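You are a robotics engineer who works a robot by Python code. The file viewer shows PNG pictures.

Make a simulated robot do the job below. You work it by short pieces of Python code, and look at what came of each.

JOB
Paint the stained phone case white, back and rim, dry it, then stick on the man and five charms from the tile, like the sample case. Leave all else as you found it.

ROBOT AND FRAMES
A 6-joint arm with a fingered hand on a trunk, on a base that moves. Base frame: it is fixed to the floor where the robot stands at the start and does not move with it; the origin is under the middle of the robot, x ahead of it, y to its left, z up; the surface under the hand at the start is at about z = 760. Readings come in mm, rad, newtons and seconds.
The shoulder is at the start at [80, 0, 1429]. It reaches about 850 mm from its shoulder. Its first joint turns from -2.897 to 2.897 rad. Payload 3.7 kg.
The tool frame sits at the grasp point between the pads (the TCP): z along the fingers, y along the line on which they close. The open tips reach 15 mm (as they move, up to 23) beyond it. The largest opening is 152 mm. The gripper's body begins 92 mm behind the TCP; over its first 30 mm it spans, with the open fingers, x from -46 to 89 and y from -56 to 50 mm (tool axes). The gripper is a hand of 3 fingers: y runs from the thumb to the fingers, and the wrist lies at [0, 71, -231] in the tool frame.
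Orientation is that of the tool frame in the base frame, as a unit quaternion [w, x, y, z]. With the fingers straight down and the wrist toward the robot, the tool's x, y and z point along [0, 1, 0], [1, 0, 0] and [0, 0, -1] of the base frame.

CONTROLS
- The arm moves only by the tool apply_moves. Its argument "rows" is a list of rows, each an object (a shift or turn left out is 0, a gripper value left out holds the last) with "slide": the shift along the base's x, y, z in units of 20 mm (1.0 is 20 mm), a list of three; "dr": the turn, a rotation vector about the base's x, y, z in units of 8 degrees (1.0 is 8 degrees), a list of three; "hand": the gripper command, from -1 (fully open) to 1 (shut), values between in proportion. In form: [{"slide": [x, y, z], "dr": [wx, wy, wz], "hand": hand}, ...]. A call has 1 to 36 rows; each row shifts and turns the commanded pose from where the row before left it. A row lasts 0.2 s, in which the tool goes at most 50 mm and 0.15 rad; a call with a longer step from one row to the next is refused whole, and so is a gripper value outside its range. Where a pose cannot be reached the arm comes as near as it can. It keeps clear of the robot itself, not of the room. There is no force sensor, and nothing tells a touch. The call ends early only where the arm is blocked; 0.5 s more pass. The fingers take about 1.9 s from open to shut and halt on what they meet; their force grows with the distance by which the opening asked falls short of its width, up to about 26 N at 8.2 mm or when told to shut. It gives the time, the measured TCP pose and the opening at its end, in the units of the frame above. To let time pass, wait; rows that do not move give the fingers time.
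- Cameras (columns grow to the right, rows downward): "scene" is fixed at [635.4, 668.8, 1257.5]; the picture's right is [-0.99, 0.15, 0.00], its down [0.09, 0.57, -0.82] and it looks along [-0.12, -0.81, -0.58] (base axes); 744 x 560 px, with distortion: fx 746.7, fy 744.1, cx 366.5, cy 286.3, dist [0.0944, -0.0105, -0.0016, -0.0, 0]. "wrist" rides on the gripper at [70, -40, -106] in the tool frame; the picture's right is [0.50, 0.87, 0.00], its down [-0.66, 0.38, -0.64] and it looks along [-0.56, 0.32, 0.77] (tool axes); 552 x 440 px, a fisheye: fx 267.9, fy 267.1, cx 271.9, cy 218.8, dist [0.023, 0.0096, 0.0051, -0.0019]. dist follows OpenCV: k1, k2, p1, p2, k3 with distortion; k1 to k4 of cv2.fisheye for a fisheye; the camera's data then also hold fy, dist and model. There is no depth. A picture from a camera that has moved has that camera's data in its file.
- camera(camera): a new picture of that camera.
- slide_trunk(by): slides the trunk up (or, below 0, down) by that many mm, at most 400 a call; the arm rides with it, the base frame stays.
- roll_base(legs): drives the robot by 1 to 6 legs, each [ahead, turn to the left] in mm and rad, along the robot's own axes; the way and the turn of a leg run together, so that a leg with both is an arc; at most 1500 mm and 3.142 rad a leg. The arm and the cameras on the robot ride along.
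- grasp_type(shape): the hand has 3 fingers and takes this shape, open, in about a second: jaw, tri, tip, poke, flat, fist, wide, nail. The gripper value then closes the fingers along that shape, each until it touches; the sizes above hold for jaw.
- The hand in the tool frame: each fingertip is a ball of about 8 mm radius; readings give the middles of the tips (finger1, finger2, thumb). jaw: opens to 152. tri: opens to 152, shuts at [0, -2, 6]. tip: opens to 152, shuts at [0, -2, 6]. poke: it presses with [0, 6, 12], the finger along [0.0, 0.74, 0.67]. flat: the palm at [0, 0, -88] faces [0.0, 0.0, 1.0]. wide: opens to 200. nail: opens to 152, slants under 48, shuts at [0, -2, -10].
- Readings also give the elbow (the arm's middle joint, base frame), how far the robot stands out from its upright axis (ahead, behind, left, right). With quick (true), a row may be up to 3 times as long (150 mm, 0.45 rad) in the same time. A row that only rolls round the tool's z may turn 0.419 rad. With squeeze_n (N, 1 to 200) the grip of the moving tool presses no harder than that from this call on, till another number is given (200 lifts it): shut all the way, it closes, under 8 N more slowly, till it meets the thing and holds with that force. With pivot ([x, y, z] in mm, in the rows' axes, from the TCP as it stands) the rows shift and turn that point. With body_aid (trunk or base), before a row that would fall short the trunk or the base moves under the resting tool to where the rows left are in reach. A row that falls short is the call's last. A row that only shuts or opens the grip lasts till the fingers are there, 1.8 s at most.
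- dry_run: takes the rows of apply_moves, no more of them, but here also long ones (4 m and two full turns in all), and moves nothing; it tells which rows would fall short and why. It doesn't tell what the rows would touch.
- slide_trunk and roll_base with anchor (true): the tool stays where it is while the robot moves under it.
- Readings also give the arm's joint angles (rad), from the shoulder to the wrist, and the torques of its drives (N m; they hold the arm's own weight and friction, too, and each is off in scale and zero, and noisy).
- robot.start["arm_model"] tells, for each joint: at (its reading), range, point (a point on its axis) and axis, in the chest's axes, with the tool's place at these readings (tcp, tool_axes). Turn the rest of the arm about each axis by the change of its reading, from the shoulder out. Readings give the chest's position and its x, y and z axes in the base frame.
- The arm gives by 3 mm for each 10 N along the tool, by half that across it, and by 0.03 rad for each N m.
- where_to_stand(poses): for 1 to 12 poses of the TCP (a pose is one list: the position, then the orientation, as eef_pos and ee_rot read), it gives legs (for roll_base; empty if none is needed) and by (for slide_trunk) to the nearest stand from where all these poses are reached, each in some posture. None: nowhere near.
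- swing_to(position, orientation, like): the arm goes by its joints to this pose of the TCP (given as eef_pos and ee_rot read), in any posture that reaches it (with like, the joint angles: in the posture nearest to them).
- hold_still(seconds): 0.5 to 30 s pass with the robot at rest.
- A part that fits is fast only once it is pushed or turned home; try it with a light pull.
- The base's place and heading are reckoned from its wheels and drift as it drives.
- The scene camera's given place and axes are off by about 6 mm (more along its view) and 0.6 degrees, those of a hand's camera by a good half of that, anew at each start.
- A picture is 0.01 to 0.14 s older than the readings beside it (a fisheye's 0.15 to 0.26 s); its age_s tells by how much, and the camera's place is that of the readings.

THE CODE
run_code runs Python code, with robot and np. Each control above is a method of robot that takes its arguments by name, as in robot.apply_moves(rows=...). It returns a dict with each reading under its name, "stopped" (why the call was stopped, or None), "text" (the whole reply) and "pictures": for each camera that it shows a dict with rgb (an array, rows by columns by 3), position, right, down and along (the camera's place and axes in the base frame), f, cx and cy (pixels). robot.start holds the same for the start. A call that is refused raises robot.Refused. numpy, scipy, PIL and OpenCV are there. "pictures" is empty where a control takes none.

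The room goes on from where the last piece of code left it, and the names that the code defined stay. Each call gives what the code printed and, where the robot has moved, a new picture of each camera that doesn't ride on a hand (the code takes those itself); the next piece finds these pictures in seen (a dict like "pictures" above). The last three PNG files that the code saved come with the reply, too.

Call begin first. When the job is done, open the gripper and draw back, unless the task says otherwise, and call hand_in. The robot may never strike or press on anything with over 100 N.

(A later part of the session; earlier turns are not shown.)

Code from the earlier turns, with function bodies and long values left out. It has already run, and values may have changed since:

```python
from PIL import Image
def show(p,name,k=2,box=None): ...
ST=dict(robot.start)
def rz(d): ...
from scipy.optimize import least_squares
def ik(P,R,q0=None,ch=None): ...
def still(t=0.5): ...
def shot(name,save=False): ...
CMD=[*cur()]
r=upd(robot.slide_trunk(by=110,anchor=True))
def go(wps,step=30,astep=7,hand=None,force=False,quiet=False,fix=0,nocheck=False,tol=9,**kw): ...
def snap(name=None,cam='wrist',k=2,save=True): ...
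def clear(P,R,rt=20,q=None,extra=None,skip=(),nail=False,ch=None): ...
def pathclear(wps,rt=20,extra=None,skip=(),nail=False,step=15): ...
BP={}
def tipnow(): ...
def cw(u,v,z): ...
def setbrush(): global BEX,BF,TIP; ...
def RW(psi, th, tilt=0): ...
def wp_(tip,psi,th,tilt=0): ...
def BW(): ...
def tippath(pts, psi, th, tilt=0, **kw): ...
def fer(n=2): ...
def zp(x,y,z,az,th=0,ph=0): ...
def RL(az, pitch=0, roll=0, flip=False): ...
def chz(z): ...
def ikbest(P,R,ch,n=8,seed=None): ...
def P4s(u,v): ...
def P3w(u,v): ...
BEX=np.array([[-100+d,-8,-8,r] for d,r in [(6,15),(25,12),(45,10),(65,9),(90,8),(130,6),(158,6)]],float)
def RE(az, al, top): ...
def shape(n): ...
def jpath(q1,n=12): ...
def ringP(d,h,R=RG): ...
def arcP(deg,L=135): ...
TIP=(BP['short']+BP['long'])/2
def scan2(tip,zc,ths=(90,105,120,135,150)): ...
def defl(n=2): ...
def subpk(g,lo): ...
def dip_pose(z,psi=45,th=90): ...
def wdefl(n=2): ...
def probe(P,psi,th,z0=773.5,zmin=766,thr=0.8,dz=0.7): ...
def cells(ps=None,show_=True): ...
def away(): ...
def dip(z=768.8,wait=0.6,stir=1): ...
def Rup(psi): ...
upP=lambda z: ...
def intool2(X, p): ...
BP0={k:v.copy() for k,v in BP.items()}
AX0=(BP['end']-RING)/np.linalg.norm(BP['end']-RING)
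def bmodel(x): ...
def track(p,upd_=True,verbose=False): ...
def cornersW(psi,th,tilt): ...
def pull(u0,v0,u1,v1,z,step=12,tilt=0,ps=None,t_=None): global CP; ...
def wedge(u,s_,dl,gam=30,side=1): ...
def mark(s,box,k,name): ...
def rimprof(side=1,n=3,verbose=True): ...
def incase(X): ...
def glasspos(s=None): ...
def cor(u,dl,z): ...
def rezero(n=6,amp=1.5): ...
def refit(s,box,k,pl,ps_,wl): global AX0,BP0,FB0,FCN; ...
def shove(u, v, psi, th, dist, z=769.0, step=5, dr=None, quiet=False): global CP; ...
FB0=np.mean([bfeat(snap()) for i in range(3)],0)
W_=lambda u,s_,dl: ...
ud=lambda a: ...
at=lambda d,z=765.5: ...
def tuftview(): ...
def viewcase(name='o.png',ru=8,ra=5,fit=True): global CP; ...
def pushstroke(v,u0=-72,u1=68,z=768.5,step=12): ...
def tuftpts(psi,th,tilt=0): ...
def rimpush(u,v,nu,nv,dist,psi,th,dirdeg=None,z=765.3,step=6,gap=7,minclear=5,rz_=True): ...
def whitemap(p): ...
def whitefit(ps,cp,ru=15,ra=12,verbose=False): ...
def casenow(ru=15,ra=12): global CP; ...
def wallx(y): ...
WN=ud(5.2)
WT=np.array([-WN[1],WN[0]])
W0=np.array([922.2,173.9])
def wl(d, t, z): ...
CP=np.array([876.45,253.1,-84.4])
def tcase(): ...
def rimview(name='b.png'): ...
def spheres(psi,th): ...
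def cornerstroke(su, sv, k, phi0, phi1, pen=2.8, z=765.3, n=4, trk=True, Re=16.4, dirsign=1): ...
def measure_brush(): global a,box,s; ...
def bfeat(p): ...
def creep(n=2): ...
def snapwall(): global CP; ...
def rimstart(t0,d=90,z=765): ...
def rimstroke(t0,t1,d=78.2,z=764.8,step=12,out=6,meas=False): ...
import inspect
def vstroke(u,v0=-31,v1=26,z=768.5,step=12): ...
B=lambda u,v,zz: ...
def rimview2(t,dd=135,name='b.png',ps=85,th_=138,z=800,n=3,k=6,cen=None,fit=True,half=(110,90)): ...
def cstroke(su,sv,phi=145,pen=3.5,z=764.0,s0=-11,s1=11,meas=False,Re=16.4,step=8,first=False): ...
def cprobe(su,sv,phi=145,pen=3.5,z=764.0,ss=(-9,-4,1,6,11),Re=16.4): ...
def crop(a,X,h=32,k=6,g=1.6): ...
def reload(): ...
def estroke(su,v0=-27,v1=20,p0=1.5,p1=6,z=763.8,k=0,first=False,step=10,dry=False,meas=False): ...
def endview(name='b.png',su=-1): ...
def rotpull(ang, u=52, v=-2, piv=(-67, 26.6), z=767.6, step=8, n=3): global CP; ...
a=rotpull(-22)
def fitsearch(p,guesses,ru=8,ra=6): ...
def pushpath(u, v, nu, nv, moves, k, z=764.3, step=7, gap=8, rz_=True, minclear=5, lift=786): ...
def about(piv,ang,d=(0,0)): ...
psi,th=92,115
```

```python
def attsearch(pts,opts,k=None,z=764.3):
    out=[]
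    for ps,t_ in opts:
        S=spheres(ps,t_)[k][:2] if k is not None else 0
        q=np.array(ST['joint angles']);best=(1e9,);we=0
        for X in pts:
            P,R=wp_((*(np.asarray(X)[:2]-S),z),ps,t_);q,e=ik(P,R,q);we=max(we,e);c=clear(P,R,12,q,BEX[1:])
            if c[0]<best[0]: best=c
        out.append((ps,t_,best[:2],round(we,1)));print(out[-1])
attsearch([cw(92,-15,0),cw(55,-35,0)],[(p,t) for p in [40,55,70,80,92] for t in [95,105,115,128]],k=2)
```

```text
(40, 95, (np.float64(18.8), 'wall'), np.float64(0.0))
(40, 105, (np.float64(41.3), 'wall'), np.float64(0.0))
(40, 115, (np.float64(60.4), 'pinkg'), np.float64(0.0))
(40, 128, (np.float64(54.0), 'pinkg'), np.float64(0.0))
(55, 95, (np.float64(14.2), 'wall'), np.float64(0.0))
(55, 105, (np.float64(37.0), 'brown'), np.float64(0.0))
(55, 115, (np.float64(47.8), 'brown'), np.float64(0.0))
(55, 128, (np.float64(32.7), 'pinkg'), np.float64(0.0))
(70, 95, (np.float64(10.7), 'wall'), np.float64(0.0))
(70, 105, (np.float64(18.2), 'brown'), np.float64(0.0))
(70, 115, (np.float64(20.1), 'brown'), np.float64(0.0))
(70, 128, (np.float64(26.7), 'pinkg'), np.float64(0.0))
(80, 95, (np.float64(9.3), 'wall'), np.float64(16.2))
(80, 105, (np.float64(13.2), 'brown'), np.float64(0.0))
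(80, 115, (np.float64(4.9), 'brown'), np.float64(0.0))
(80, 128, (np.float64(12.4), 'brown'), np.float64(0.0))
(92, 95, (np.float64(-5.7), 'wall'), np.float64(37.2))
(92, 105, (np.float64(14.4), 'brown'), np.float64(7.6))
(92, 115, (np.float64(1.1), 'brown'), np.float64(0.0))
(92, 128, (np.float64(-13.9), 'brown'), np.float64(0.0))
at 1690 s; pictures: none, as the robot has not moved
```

```python
psi,th=62,108
m=pushpath(79,-15,1,0,[(128,35)],k=2)
a=snap('w0');r=fitsearch(a,[about((-67,26.6),an,WT*d) for an in [0,-8] for d in [0,14,28]]);print(r,CP)
```

```text
rezero [-0.26  0.37  1.43] [-0.07  0.08  0.36] sd [0.78 0.08 0.27]
t1699 pushed (np.float64(29.2), 'brown')
(array([870.78, 230.35, -87.93]), 0.8326106071472168) [880.5  205.61 -84.8 ]
at 1699 s; pictures: scene, w0.png
```

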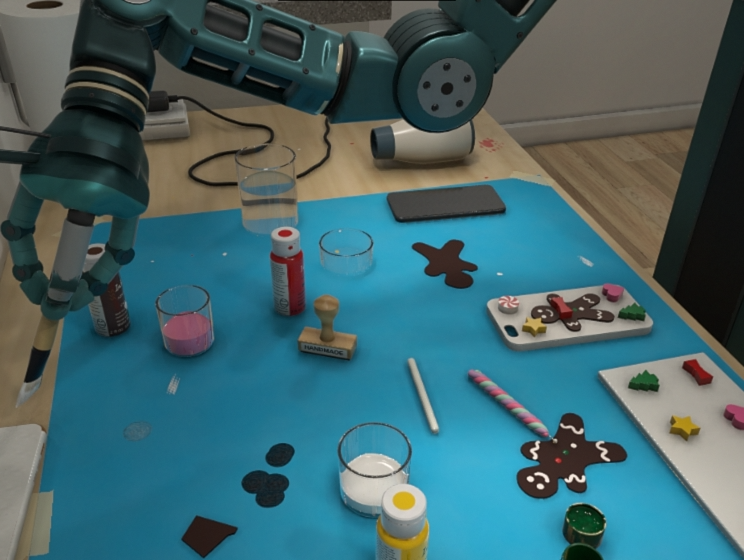

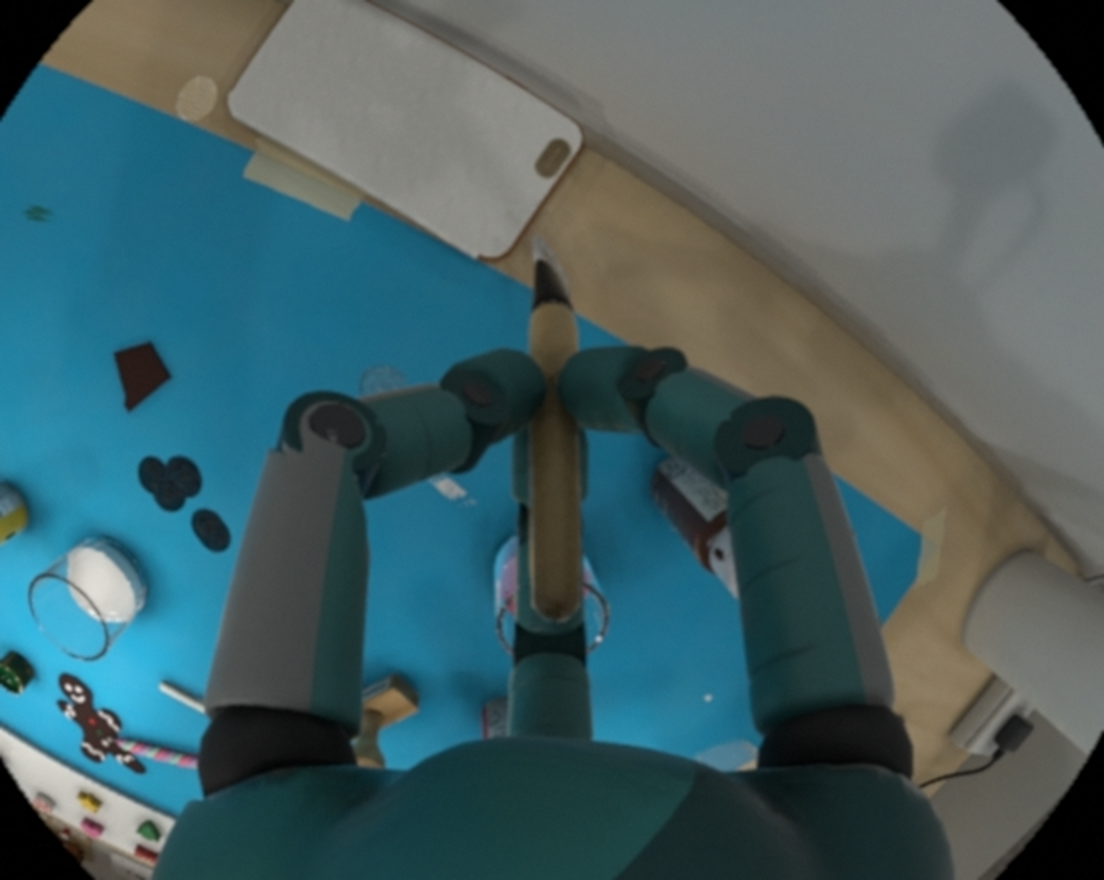

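```python
CP=r[0]
m=pushpath(79,-15,1,0,[(122,25)],k=2,rz_=False)
a=snap('w0');r=fitsearch(a,[about((-67,26.6),an,WT*d) for an in [0,-8] for d in [0,14,28]]);print(r,CP)
```

```text
t1704 pushed (np.float64(55.4), 'brown')
(array([868.1 , 251.6 , -88.07]), 0.8224562406539917) [870.78 230.35 -87.93]
at 1704 s; pictures: scene, w0.png
```

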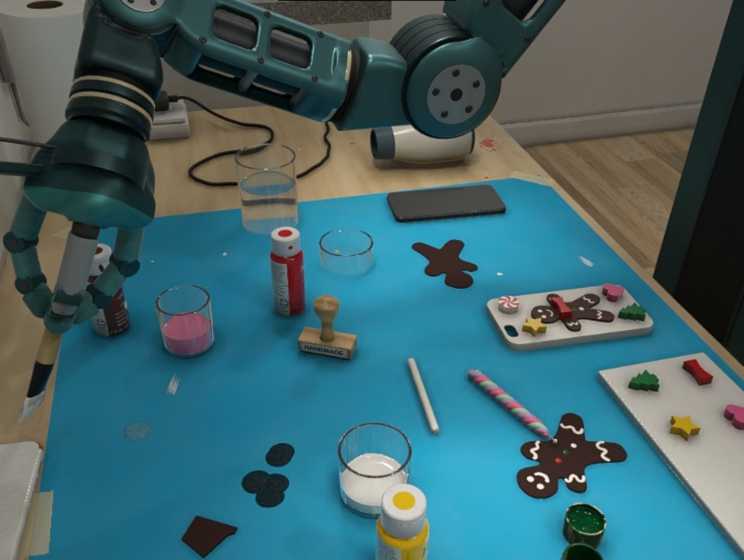

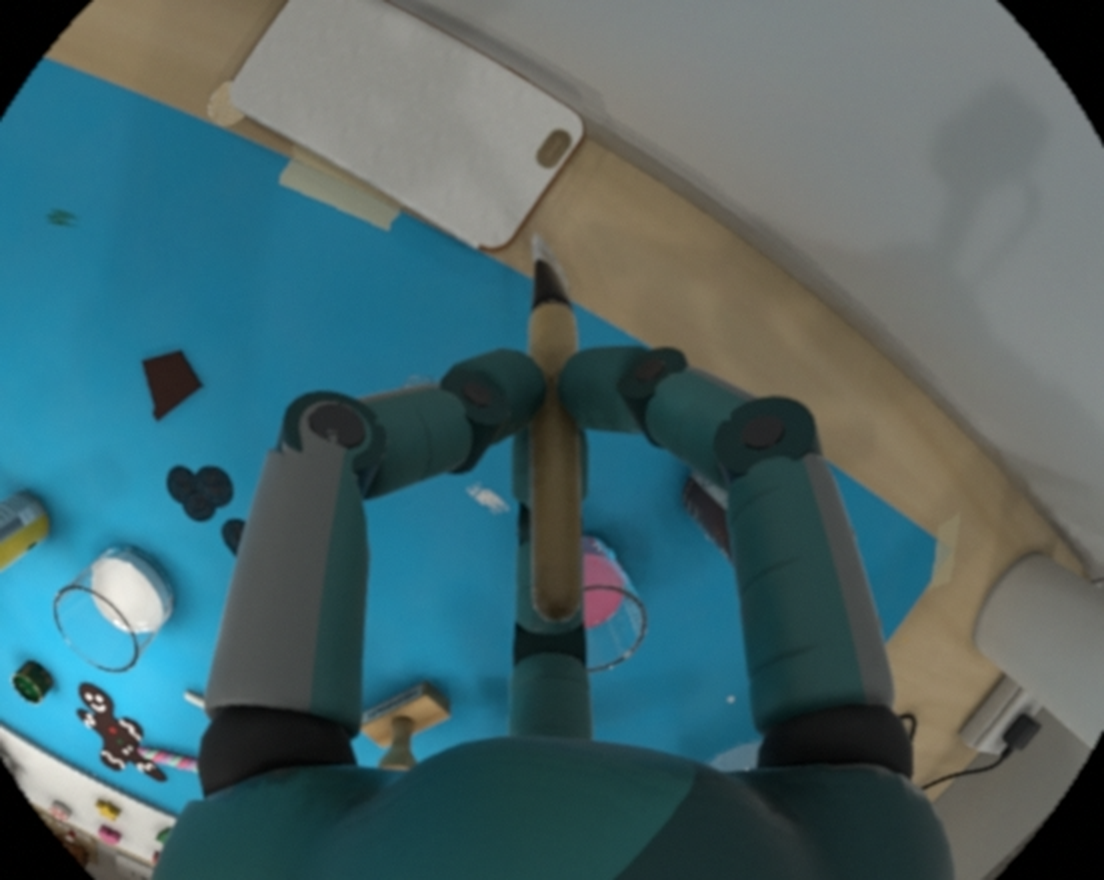

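```python
CP=r[0];psi,th=70,112
m=pushpath(-79,8,-1,0,[(-80,50)],k=0,rz_=True,step=9)
a=snap('w0');r=fitsearch(a,[CP+[m[0]*.5,m[1],da] for da in [0,4]]);print(r,CP);CP=r[0]
```

```text
rezero [-0.66  0.7   0.52] [ 0.18 -0.22 -0.24] sd [0.75 0.54 0.73]
t1713 pushed (np.float64(35.5), 'wall')
(array([875.39, 205.96, -90.21]), 0.4473552703857422) [868.1  251.6  -88.07]
at 1713 s; pictures: scene, w0.png
```

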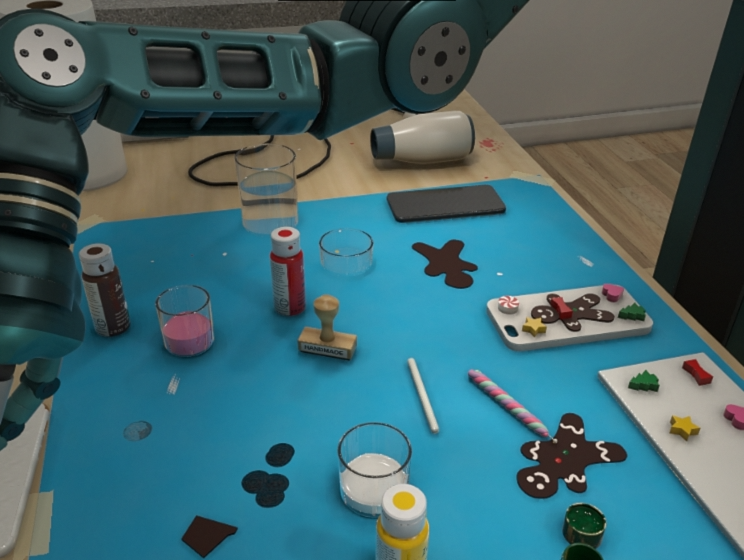

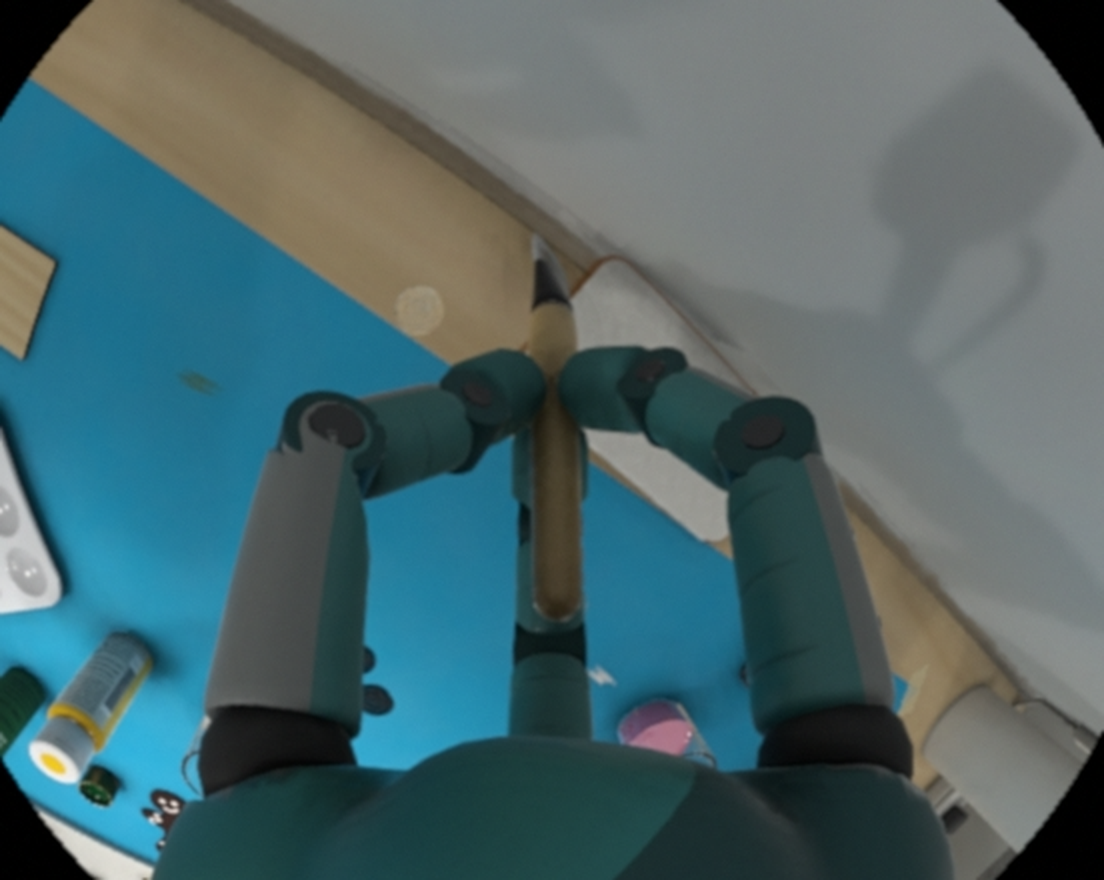

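```python
psi,th=92,107
def liftturn(tk=73,d=76.3,z0=763.3,up=4.5,left=(4.5,7),first=True,step=2.5):
    tc=tcase();t=tipnow();t0=tc+tk
    if first:
        wp=[(CMD[0]+[0,0,max(0.1,786-t[2])],CMD[1]),wl(92,t0,788),(*wl(92,t0,772),10)];c=pathclear(wp,12,BEX[1:])
        if c[0][0]<5 or c[1]>1: raise Exception(str(c))
        go(wp,step=20,quiet=True);rezero(4);print('creep',creep());still();print(casenow(8,6),CP);t0=tcase()+tk
    go([(*wl(88,t0,z0),5)],quiet=True);still();d0=wdefl(1);ims=[snap()]
    for w in [wl(d,t0,z0),wl(d,t0+left[0],z0+up),wl(d,t0+left[0]+left[1],z0+up+1)]:
        go([(*w,step)],quiet=True);still();print('defl',wdefl(1)-d0,'tip',tipnow());ims.append(snap())
    go([(*wl(90,t0+sum(left),z0+up+1),4)],quiet=True);still();ims.append(snap())
    Image.fromarray(np.vstack([np.hstack([np.clip(i['rgb'][40:260,200:460]*1.5,0,255).astype(np.uint8) for i in ims[j:j+3]]) for j in [0,2]])).resize((1560,880),Image.BICUBIC).save('b.png')
    return ims[-1]
a=liftturn();r=fitsearch(a,[about((-67,26.6),an) for an in [0,-8]]);print(r,CP)
```

```text
rezero [-0.18  0.34  0.51] [ 0.25  0.22 -0.05] sd [0.38 1.06 0.63]
creep -2.9
[-0.71 -0.88  1.22] [874.68 205.08 -88.99]
defl [-2.94  0.27 -0.72] tip [835.37 273.45 763.65]
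defl [-2.54  0.08 -0.69] tip [836.27 276.85 765.65]
defl [-0.3  -0.02 -0.07] tip [835.77 284.01 768.04]
(array([874.5 , 205.75, -90.58]), 0.4787994623184204) [874.68 205.08 -88.99]
at 1727 s; pictures: scene, b.png
```

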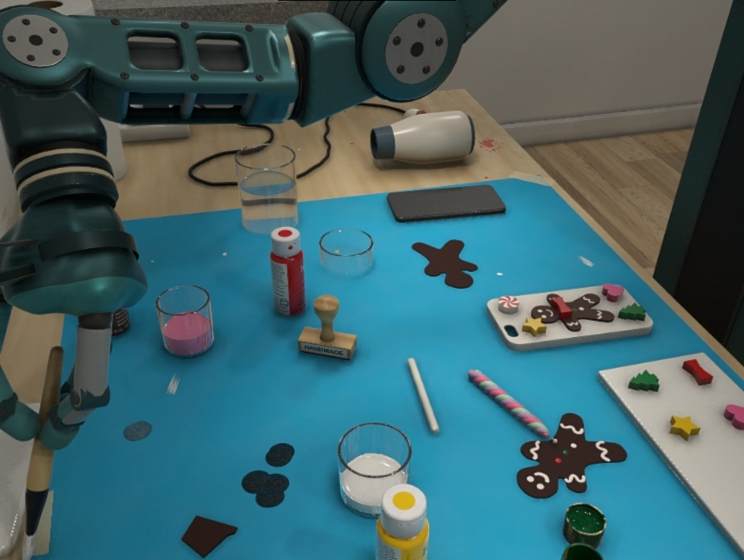

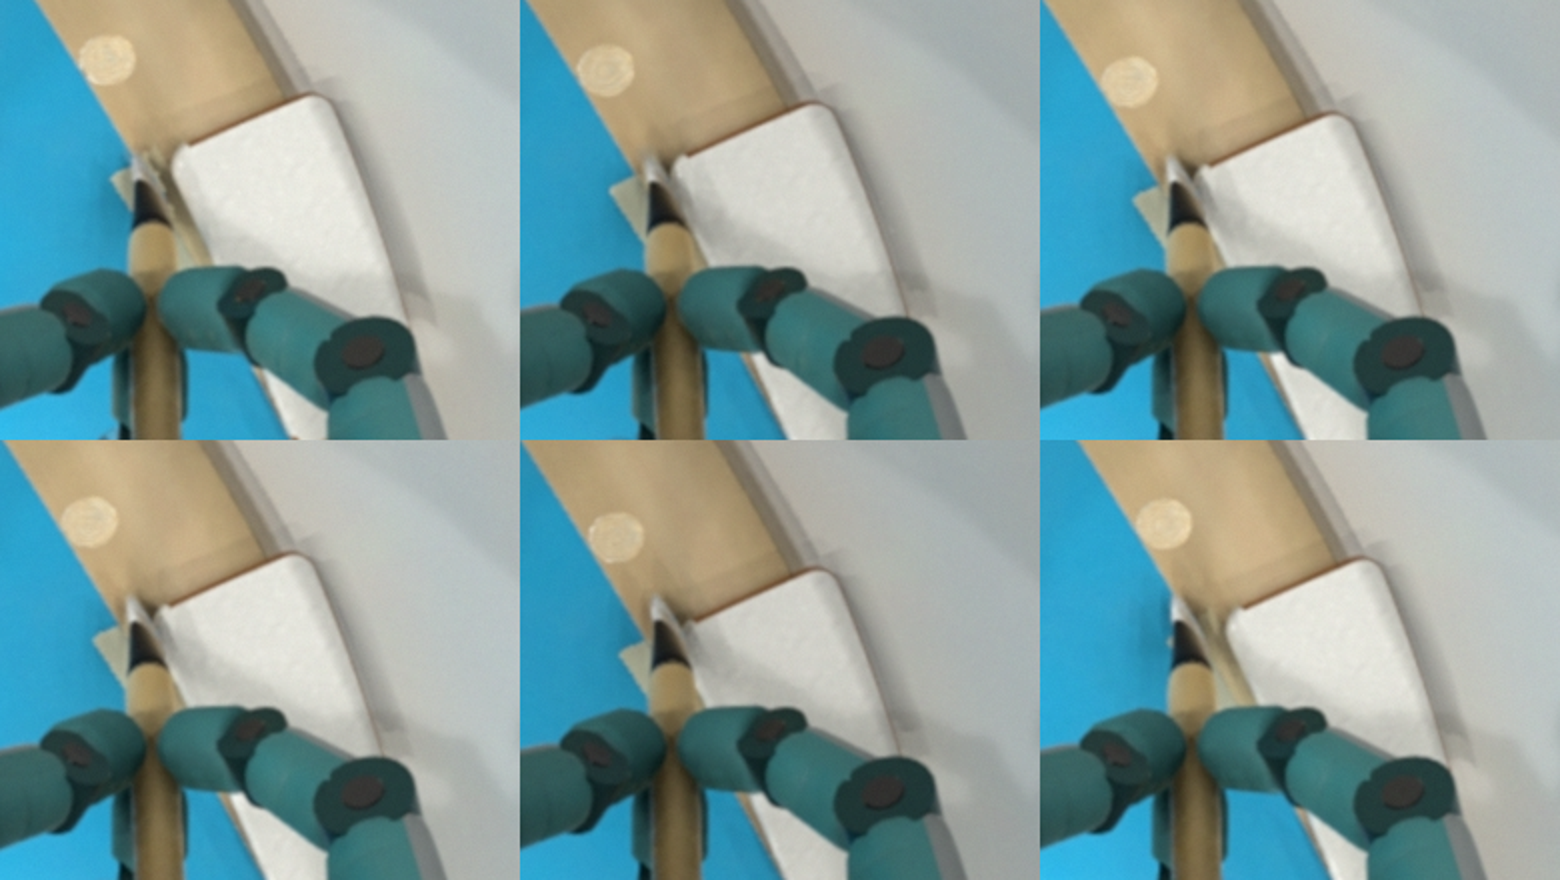

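```python
a=liftturn(tk=70,d=73.8,z0=763.0,up=5.5,left=(3,6),first=False);r=fitsearch(a,[about((-67,26.6),an) for an in [0,-8]]);print(r,CP);print(creep())
```

```text
defl [-7.09  0.73 -1.48] tip [839.27 269.71 763.24]
defl [-6.76  0.3  -1.4 ] tip [839.92 272.88 768.38]
defl [-6.82  0.38 -1.42] tip [837.92 279.78 769.08]
(array([868.25, 208.16, -94.24]), 0.4490349292755127) [874.68 205.08 -88.99]
-3.2
at 1736 s; pictures: scene, b.png
```

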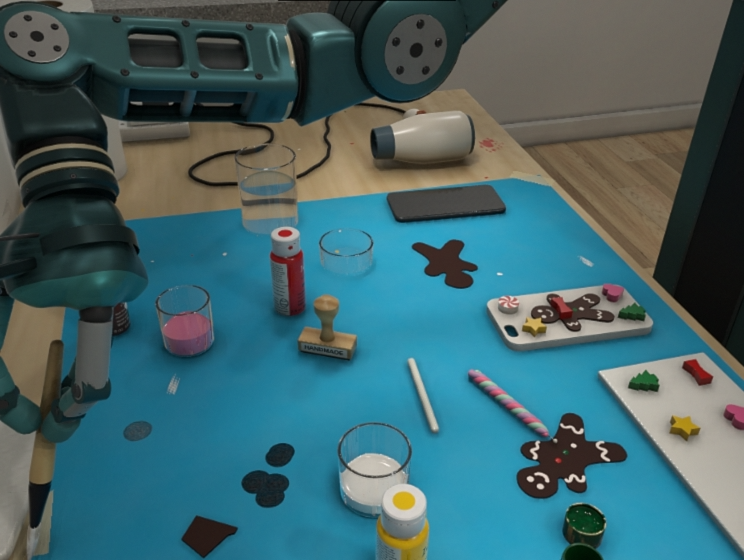

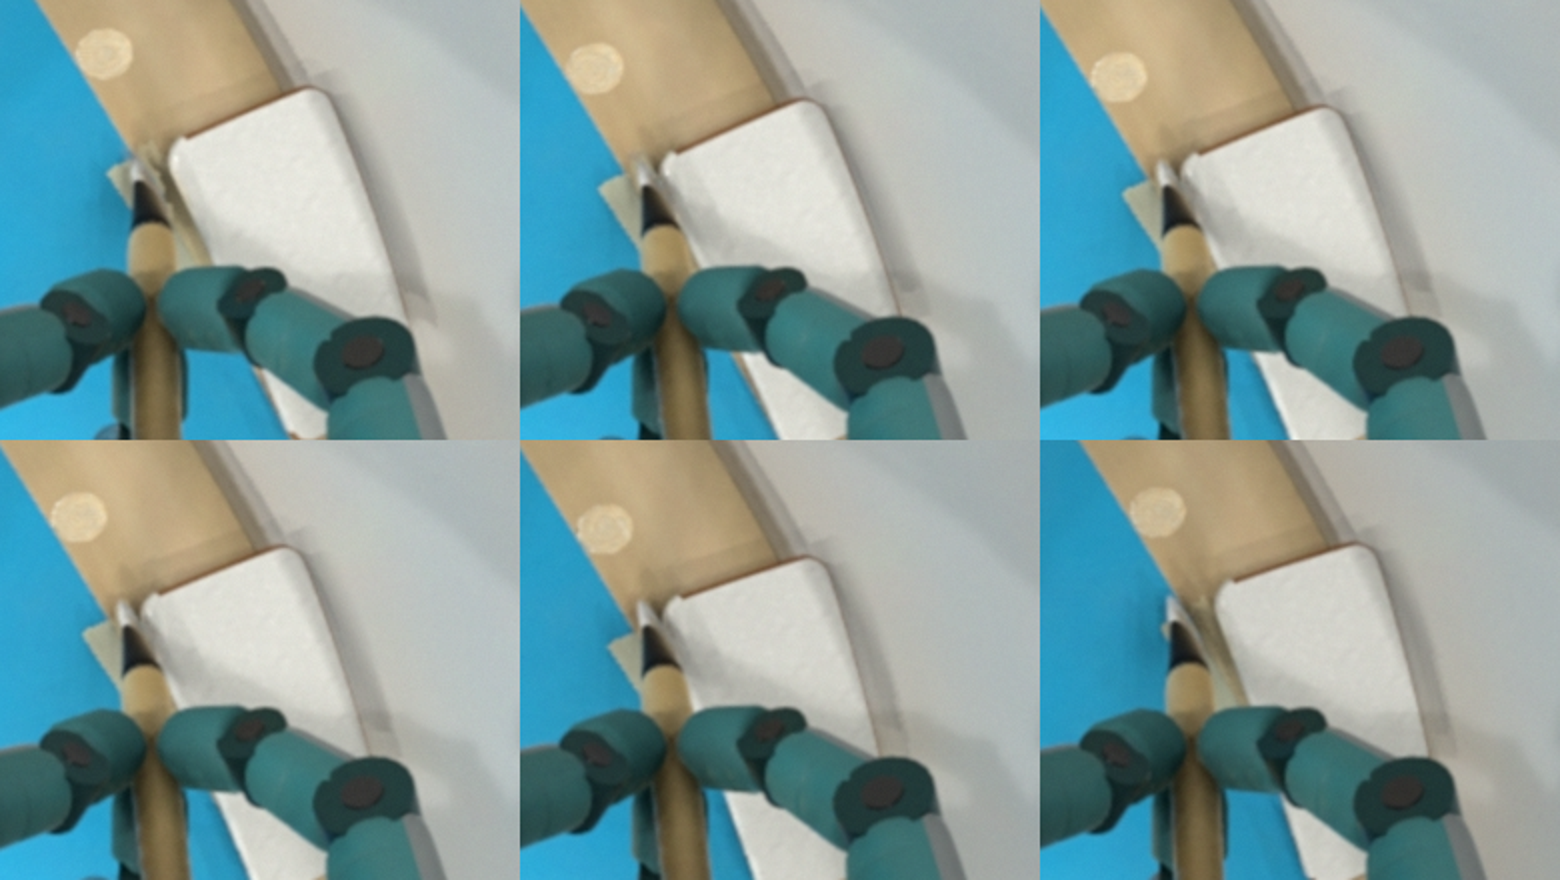

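```python
CP=r[0]
def topview(name='w0',ru=10,ra=8,dx=-45,dy=-35,ps=70,t_=118,z=835):
    global CP
    wp=[(CMD[0]+[0,0,max(.1,790-tipnow()[2])],CMD[1]),wp_((min(CP[0]+dx,820),CP[1]+dy,z),ps,t_)];c=pathclear(wp,12,BEX[1:])
    if c[0][0]<5 or c[1]>1: raise Exception(str(c))
    go(wp,step=25,quiet=True);a=shot(name,True);r=whitefit([a],CP,ru,ra);CP=r[0];print('case',CP,'q %.2f'%r[1]);return a
a=topview()
```

```text
case [868.17 207.46 -93.1 ] q 0.77
at 1738 s; pictures: scene, w0.png
```

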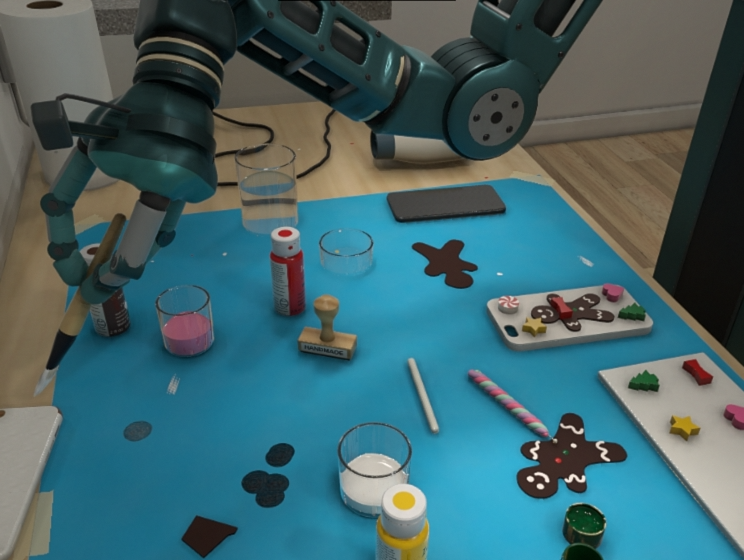

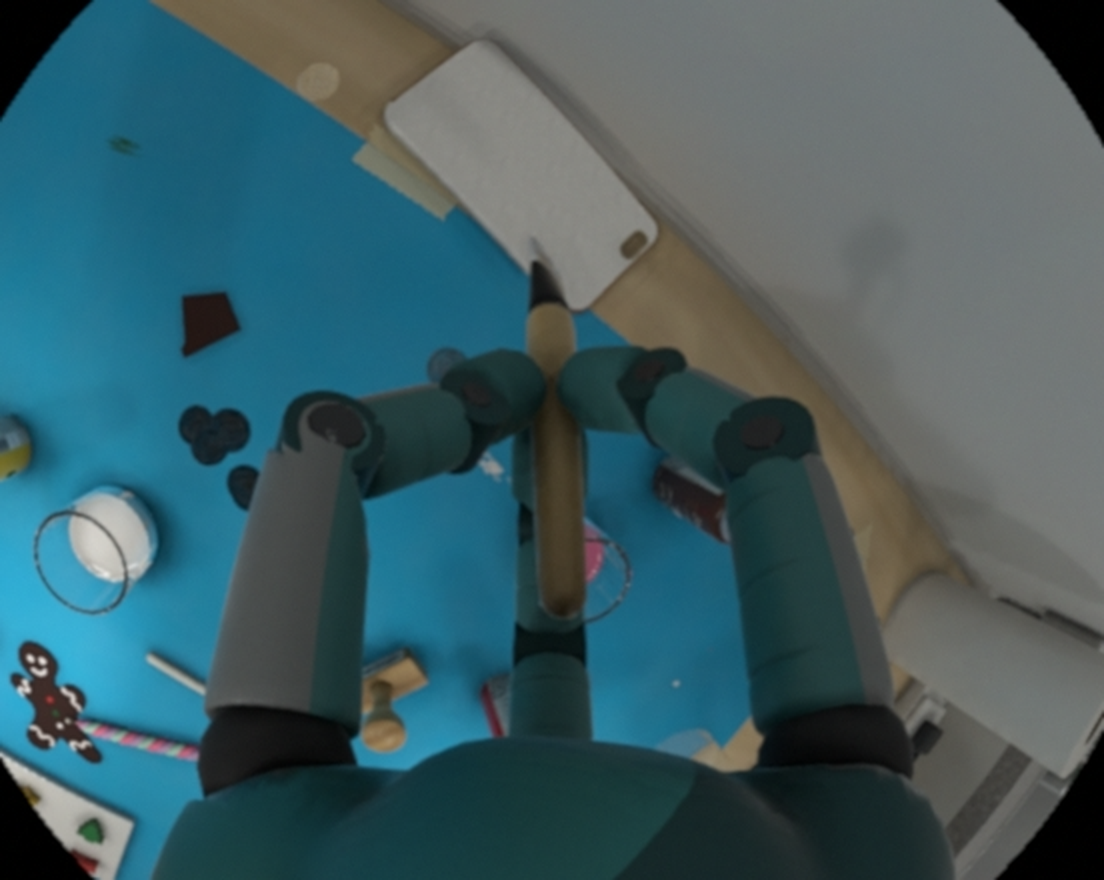

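```python
print(FB0,bfeat(snap()),defl(3),AX0,BP0)
```

```text
[272.79 144.87 277.16 317.13] [271.02 143.68 280.32 308.74] [-1.98 -1.43 -0.27] [-0.01 -0.01 -1.  ] {'end': array([ -0.59,  -0.59, -56.19]), 'short': array([-6.46, 13.01, 99.98]), 'long': array([  8.37, -11.09, 108.61])}
at 1738 s; pictures: none, as the robot has not moved
```

```python
def creep(n=2):
    F=np.median([bfeat(snap()) for i in range(n)],0);m0=bmodel([0,0,0])[1]
    r=least_squares(lambda x:np.r_[(bmodel(x)[1]-m0-(F-FB0))/0.5,x[:2]/0.02],[0.,0,0]);x=r.x
    if abs(x[2])>9 or np.abs(x[:2]).max()>0.06: raise Exception('brush moved %s'%x)
    f=bmodel(x)[0];BP.update({k:f(v) for k,v in BP0.items()});setbrush();return 'TIP %s res %.1f'%(np.round(TIP,1),np.abs(r.fun[:4]).max()*0.5)
print(creep(3))
```

```text
TIP [ -0.6   0.  107.3] res 0.5
at 1738 s; pictures: none, as the robot has not moved
```

```python
psi,th=72,128
a=rotpull(-22,u=50,v=5,z=767.3);show(a,'w0.png');print(creep())
```

```text
rezero [ 0.57 -1.24 -0.21] [-0.08  0.04 -0.24] sd [0.19 0.47 0.54]
t1746 moved [2.01 0.69 0.04] now [870.18 208.15 -93.06] q 0.65
TIP [  1.3   0.4 107.4] res 0.4
at 1746 s; pictures: scene, w0.png
```

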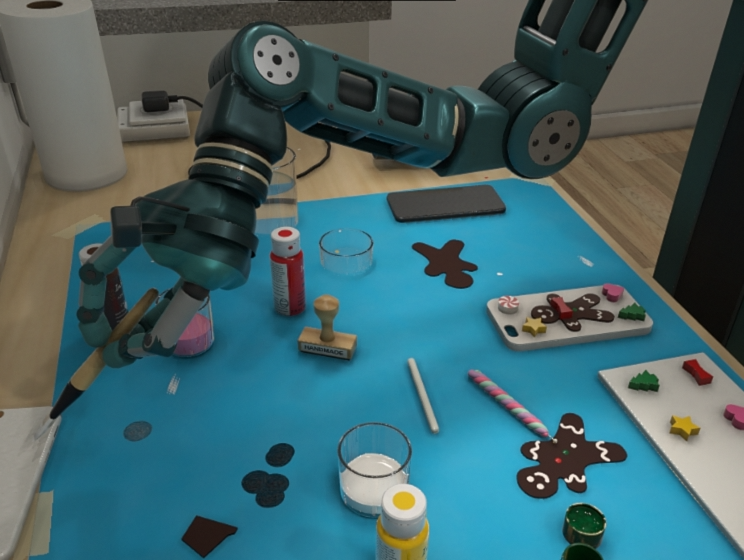

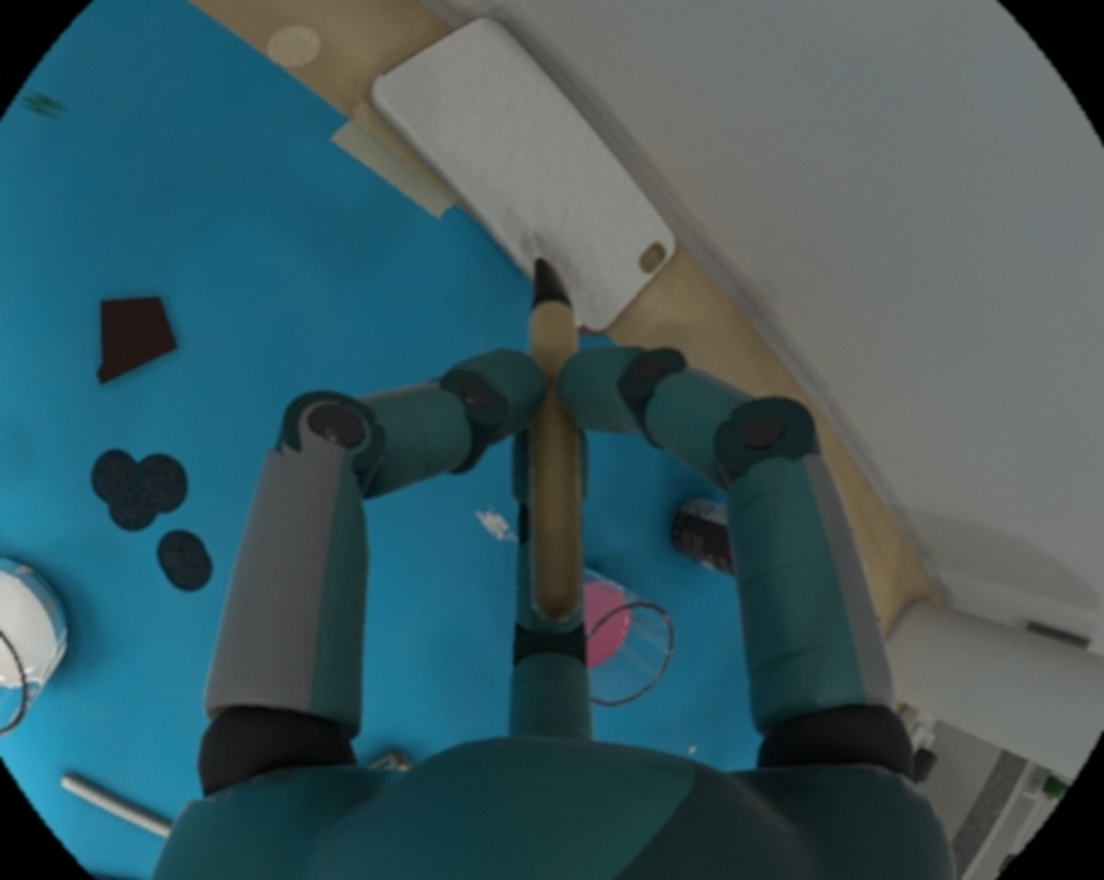

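```python
psi,th=58,108
m=pushpath(79,-10,1,0,[(125,30)],k=2)
a=snap('w0');r=fitsearch(a,[about((-67,26.6),an,WT*d) for an in [0,-8] for d in [0,14,28]]);print(r,CP);CP=r[0]
```

```text
rezero [-0.62 -0.16  0.51] [-0.33 -0.11  0.49] sd [0.48 0.43 0.46]
t1755 pushed (np.float64(44.9), 'brown')
(array([864.02, 229.5 , -95.15]), 0.8175957798957825) [870.18 208.15 -93.06]
at 1755 s; pictures: scene, w0.png
```

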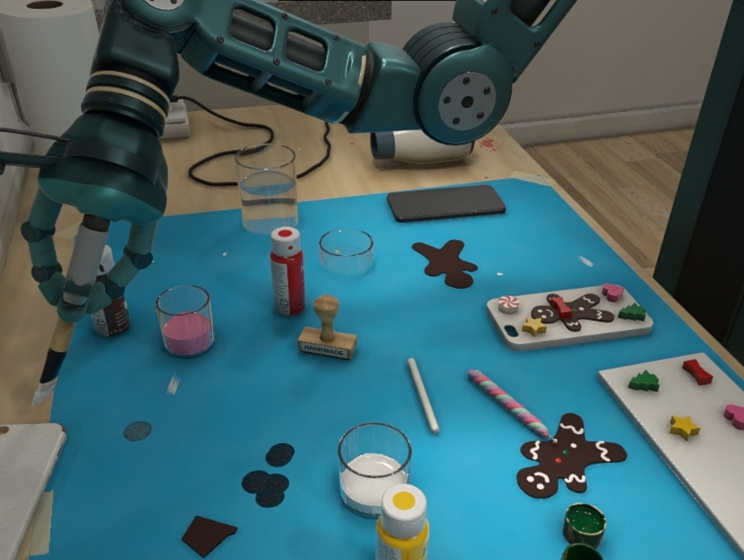

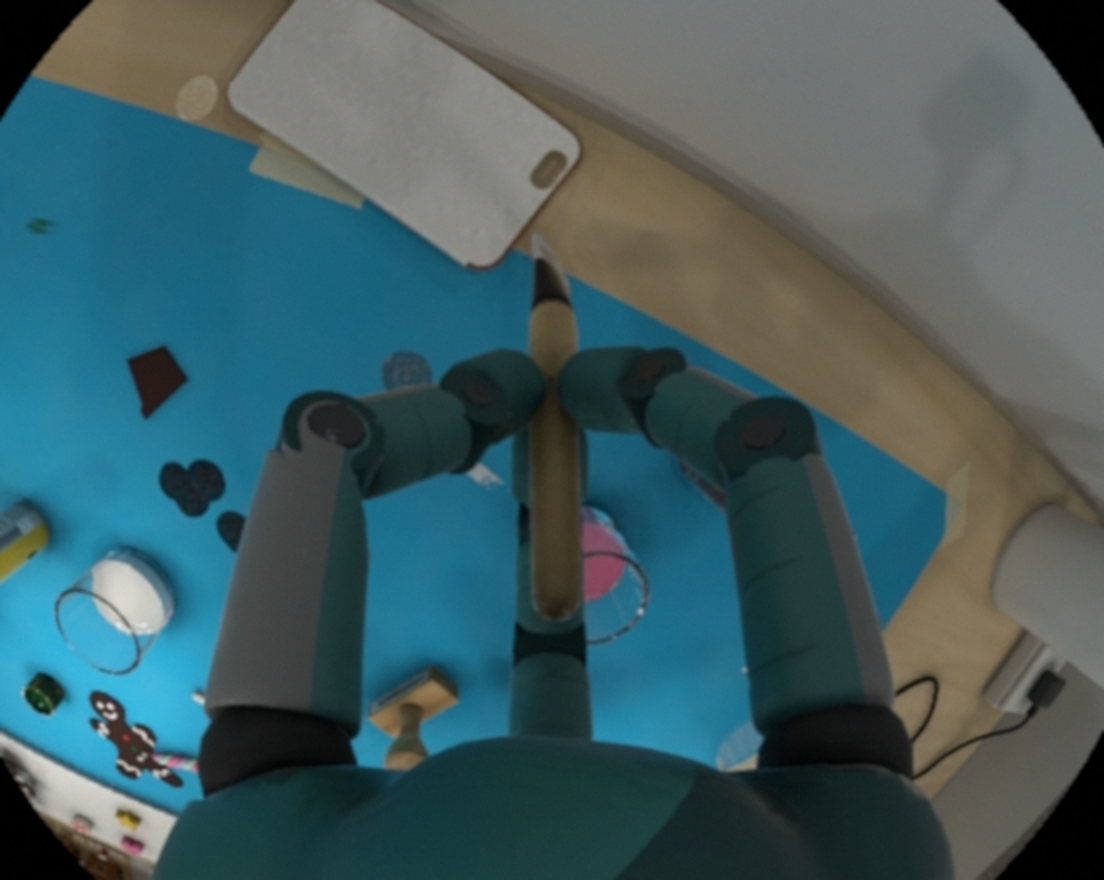

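```python
psi,th=78,116
print(cw(58,38.65,0),(W0-cw(58,38.65,0)[:2])@WN)
m=pushpath(56,38.65,0,1,[(178,25),(165,25),(152,20)],k=2,gap=5,z=764.3)
a=snap('w0');r=fitsearch(a,[about((-67,26.6),an,WT*d) for an in [-15,-23,-31] for d in [0,14]]);print(r,CP);CP=r[0]
```

```text
[897.3  168.26   0.  ] 25.30998895371583
rezero [ 0.66  1.66 -0.98] [ 0.28  0.08 -0.34] sd [0.48 0.61 0.26]
t1764 pushed (np.float64(29.3), 'wall')
(array([ 832.16,  247.61, -127.3 ]), 0.732048511505127) [864.02 229.5  -95.15]
at 1764 s; pictures: scene, w0.png
```

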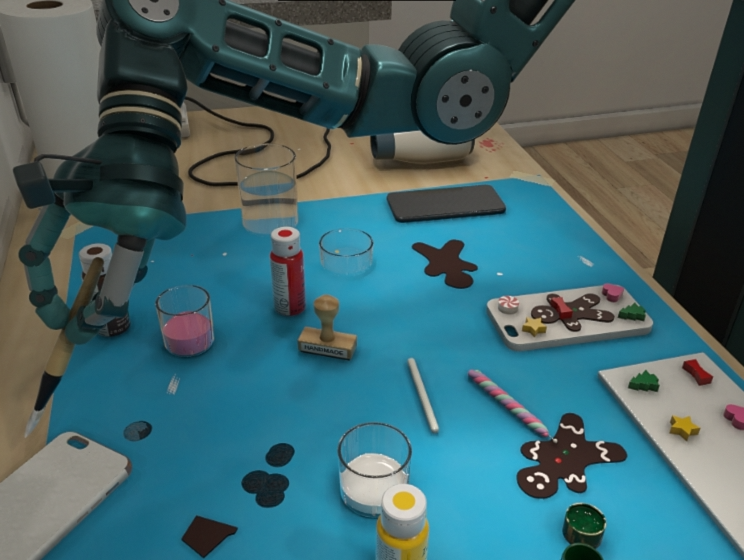

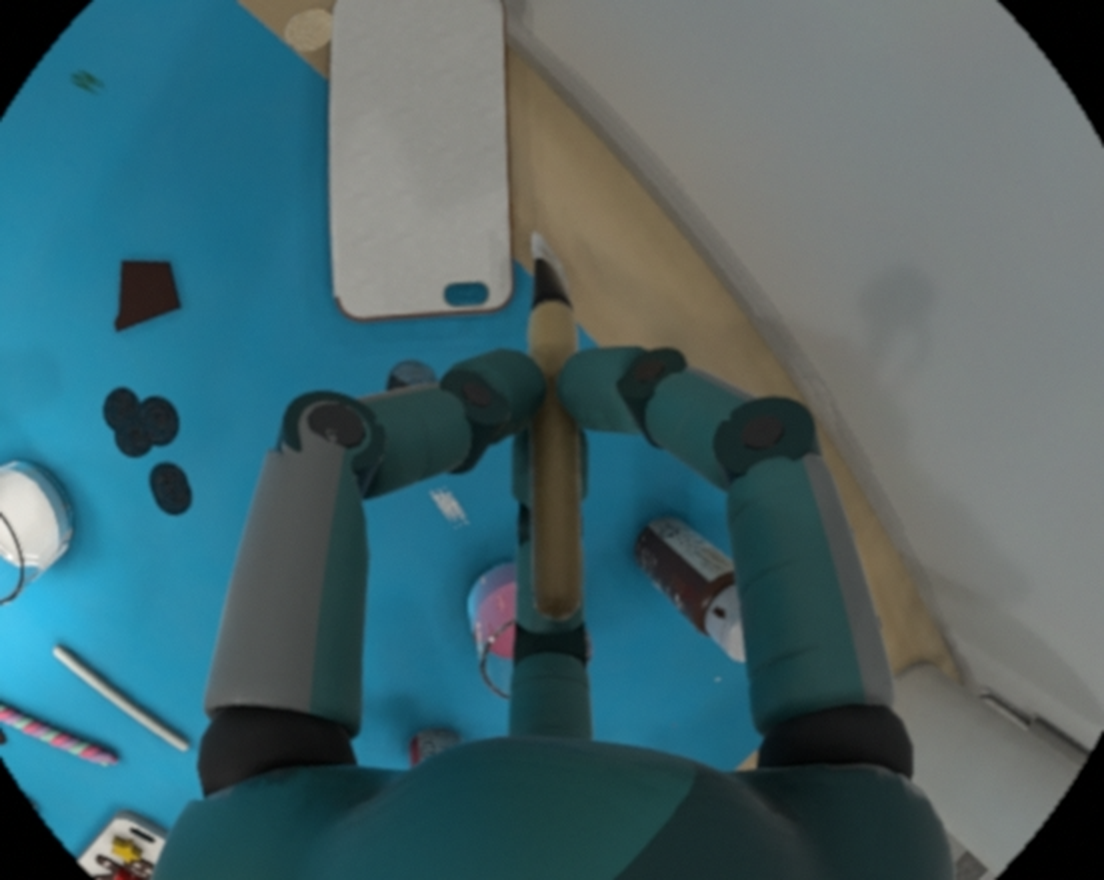

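```python
def track2(guesses,cam='wrist',name='w0'):
    global CP
    a=snap(name,cam=cam);r=fitsearch(a,guesses);print('case',r[0],'q %.2f'%r[1],'was',CP);CP=r[0];return a
psi,th=60,100
m=pushpath(60,38.65,0,1,[(138,20),(128,18)],k=2,gap=6,rz_=False)
a=track2([about((-50,10),an,WT*d) for an in [-12,-20,-28] for d in [0,8]])
psi,th=55,112
m=pushpath(-52,-38.65,0,-1,[(-58,25),(-70,25)],k=0,gap=7,rz_=True)
a=track2([about((45,-10),an,-WN*d) for an in [-12,-20,-28] for d in [0,10]])
```

```text
t1770 pushed (np.float64(62.0), 'wall')
case [ 820.24  260.1  -145.51] q 0.83 was [ 832.16  247.61 -127.3 ]
rezero [ 0.31 -2.89 -0.37] [-0.    0.02  0.24] sd [0.81 0.52 0.58]
t1779 pushed (np.float64(51.4), 'wall')
case [ 829.02  235.11 -172.71] q 0.49 was [ 820.24  260.1  -145.51]
at 1779 s; pictures: scene, w0.png
```

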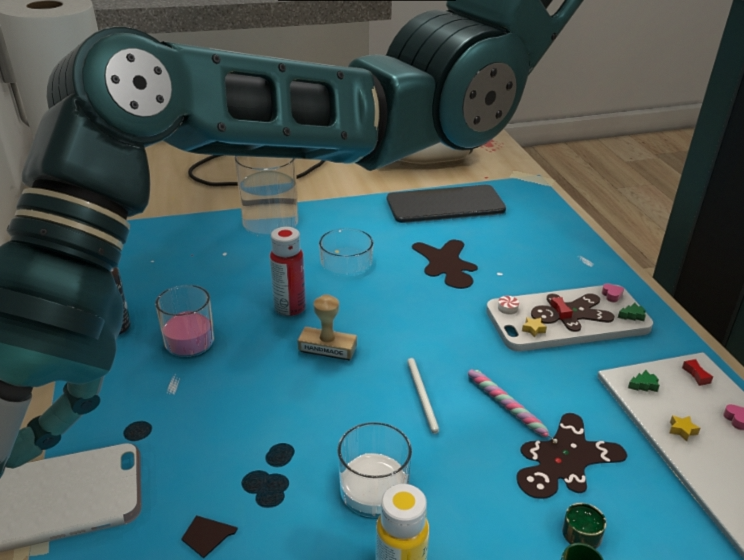

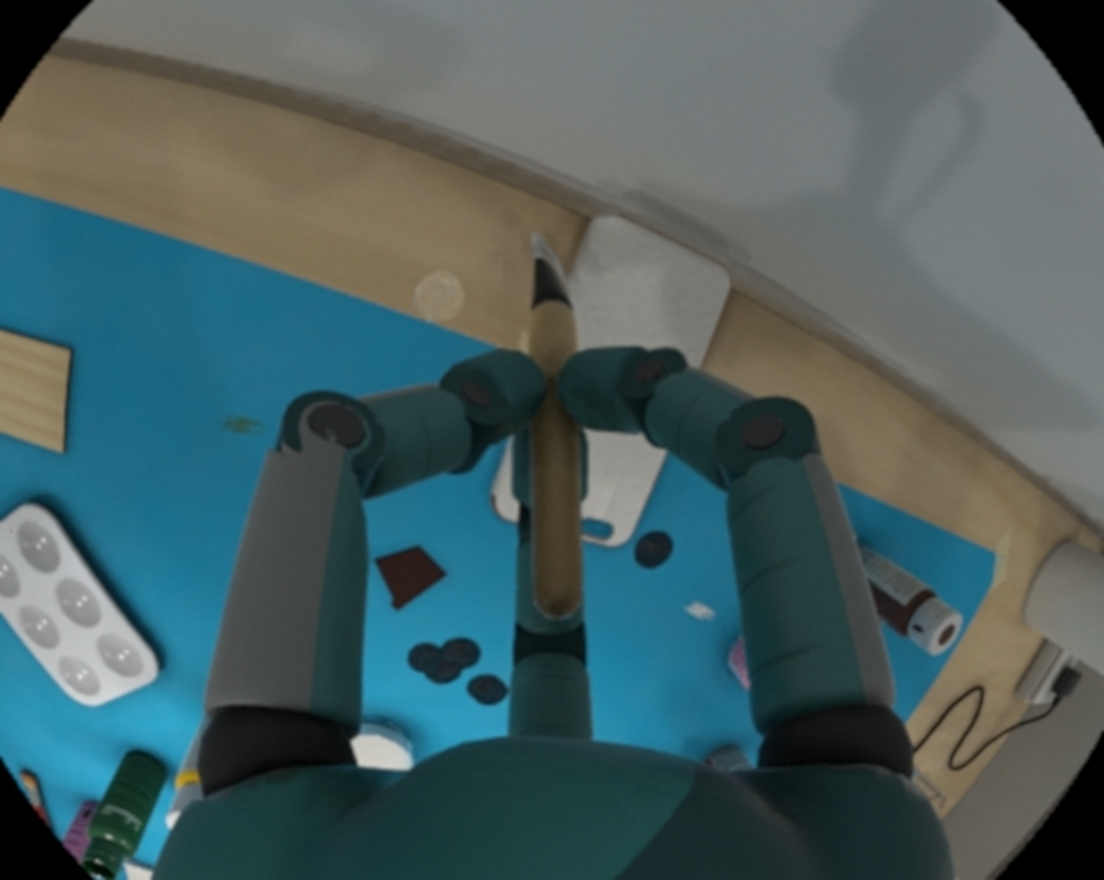

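```python
reload();psi,th=90,107
snapwall();tc=tcase()
wp=[wl(200,tc,825),wl(185,tc,785),(*wl(183,tc,772),10)];print(pathclear(wp,12,BEX[1:])[:2])
go(wp,step=25,quiet=True);rezero(4);print(creep());still();a=track2([CP-np.r_[WN*d,0] for d in [0,8]]);tc=tcase()
go([(*wl(178,tc,764),4)],quiet=True);still();d0=wdefl(1)
for d in [164,162,160.5,159]:
    go([(*wl(d,tc,764),4)],quiet=True);still();print(d,wdefl(1)-d0,tipnow())
go([(*wl(168,tc,764.5),4)],quiet=True);still();a=track2([CP,CP+np.r_[WN*8,0]]);print((W0-CP[:2])@WN)
```

```text
((np.float64(97.2), 'pinkg', 14, array([704., 195., 870.])), np.float64(0.0))
rezero [-0.47  0.65  0.37] [-0.01  0.19 -0.38] sd [0.44 0.49 0.68]
TIP [  0.9   0.5 108. ] res 0.5
case [ 828.17  234.84 -172.9 ] q 0.82 was [ 837.24  235.86 -174.8 ]
164 [-0.05 -0.09 -0.09] [754.19 226.88 764.67]
162 [ 0.17 -0.68 -0.02] [755.49 227.58 763.27]
160.5 [-0.46  0.14 -0.2 ] [757.29 227.38 764.37]
159 [-1.75  0.06 -0.65] [758.05 229.3  765.27]
case [ 838.33  236.18 -174.52] q 0.91 was [ 828.17  234.84 -172.9 ]
77.87739076306853
at 1804 s; pictures: scene, w0.png
```

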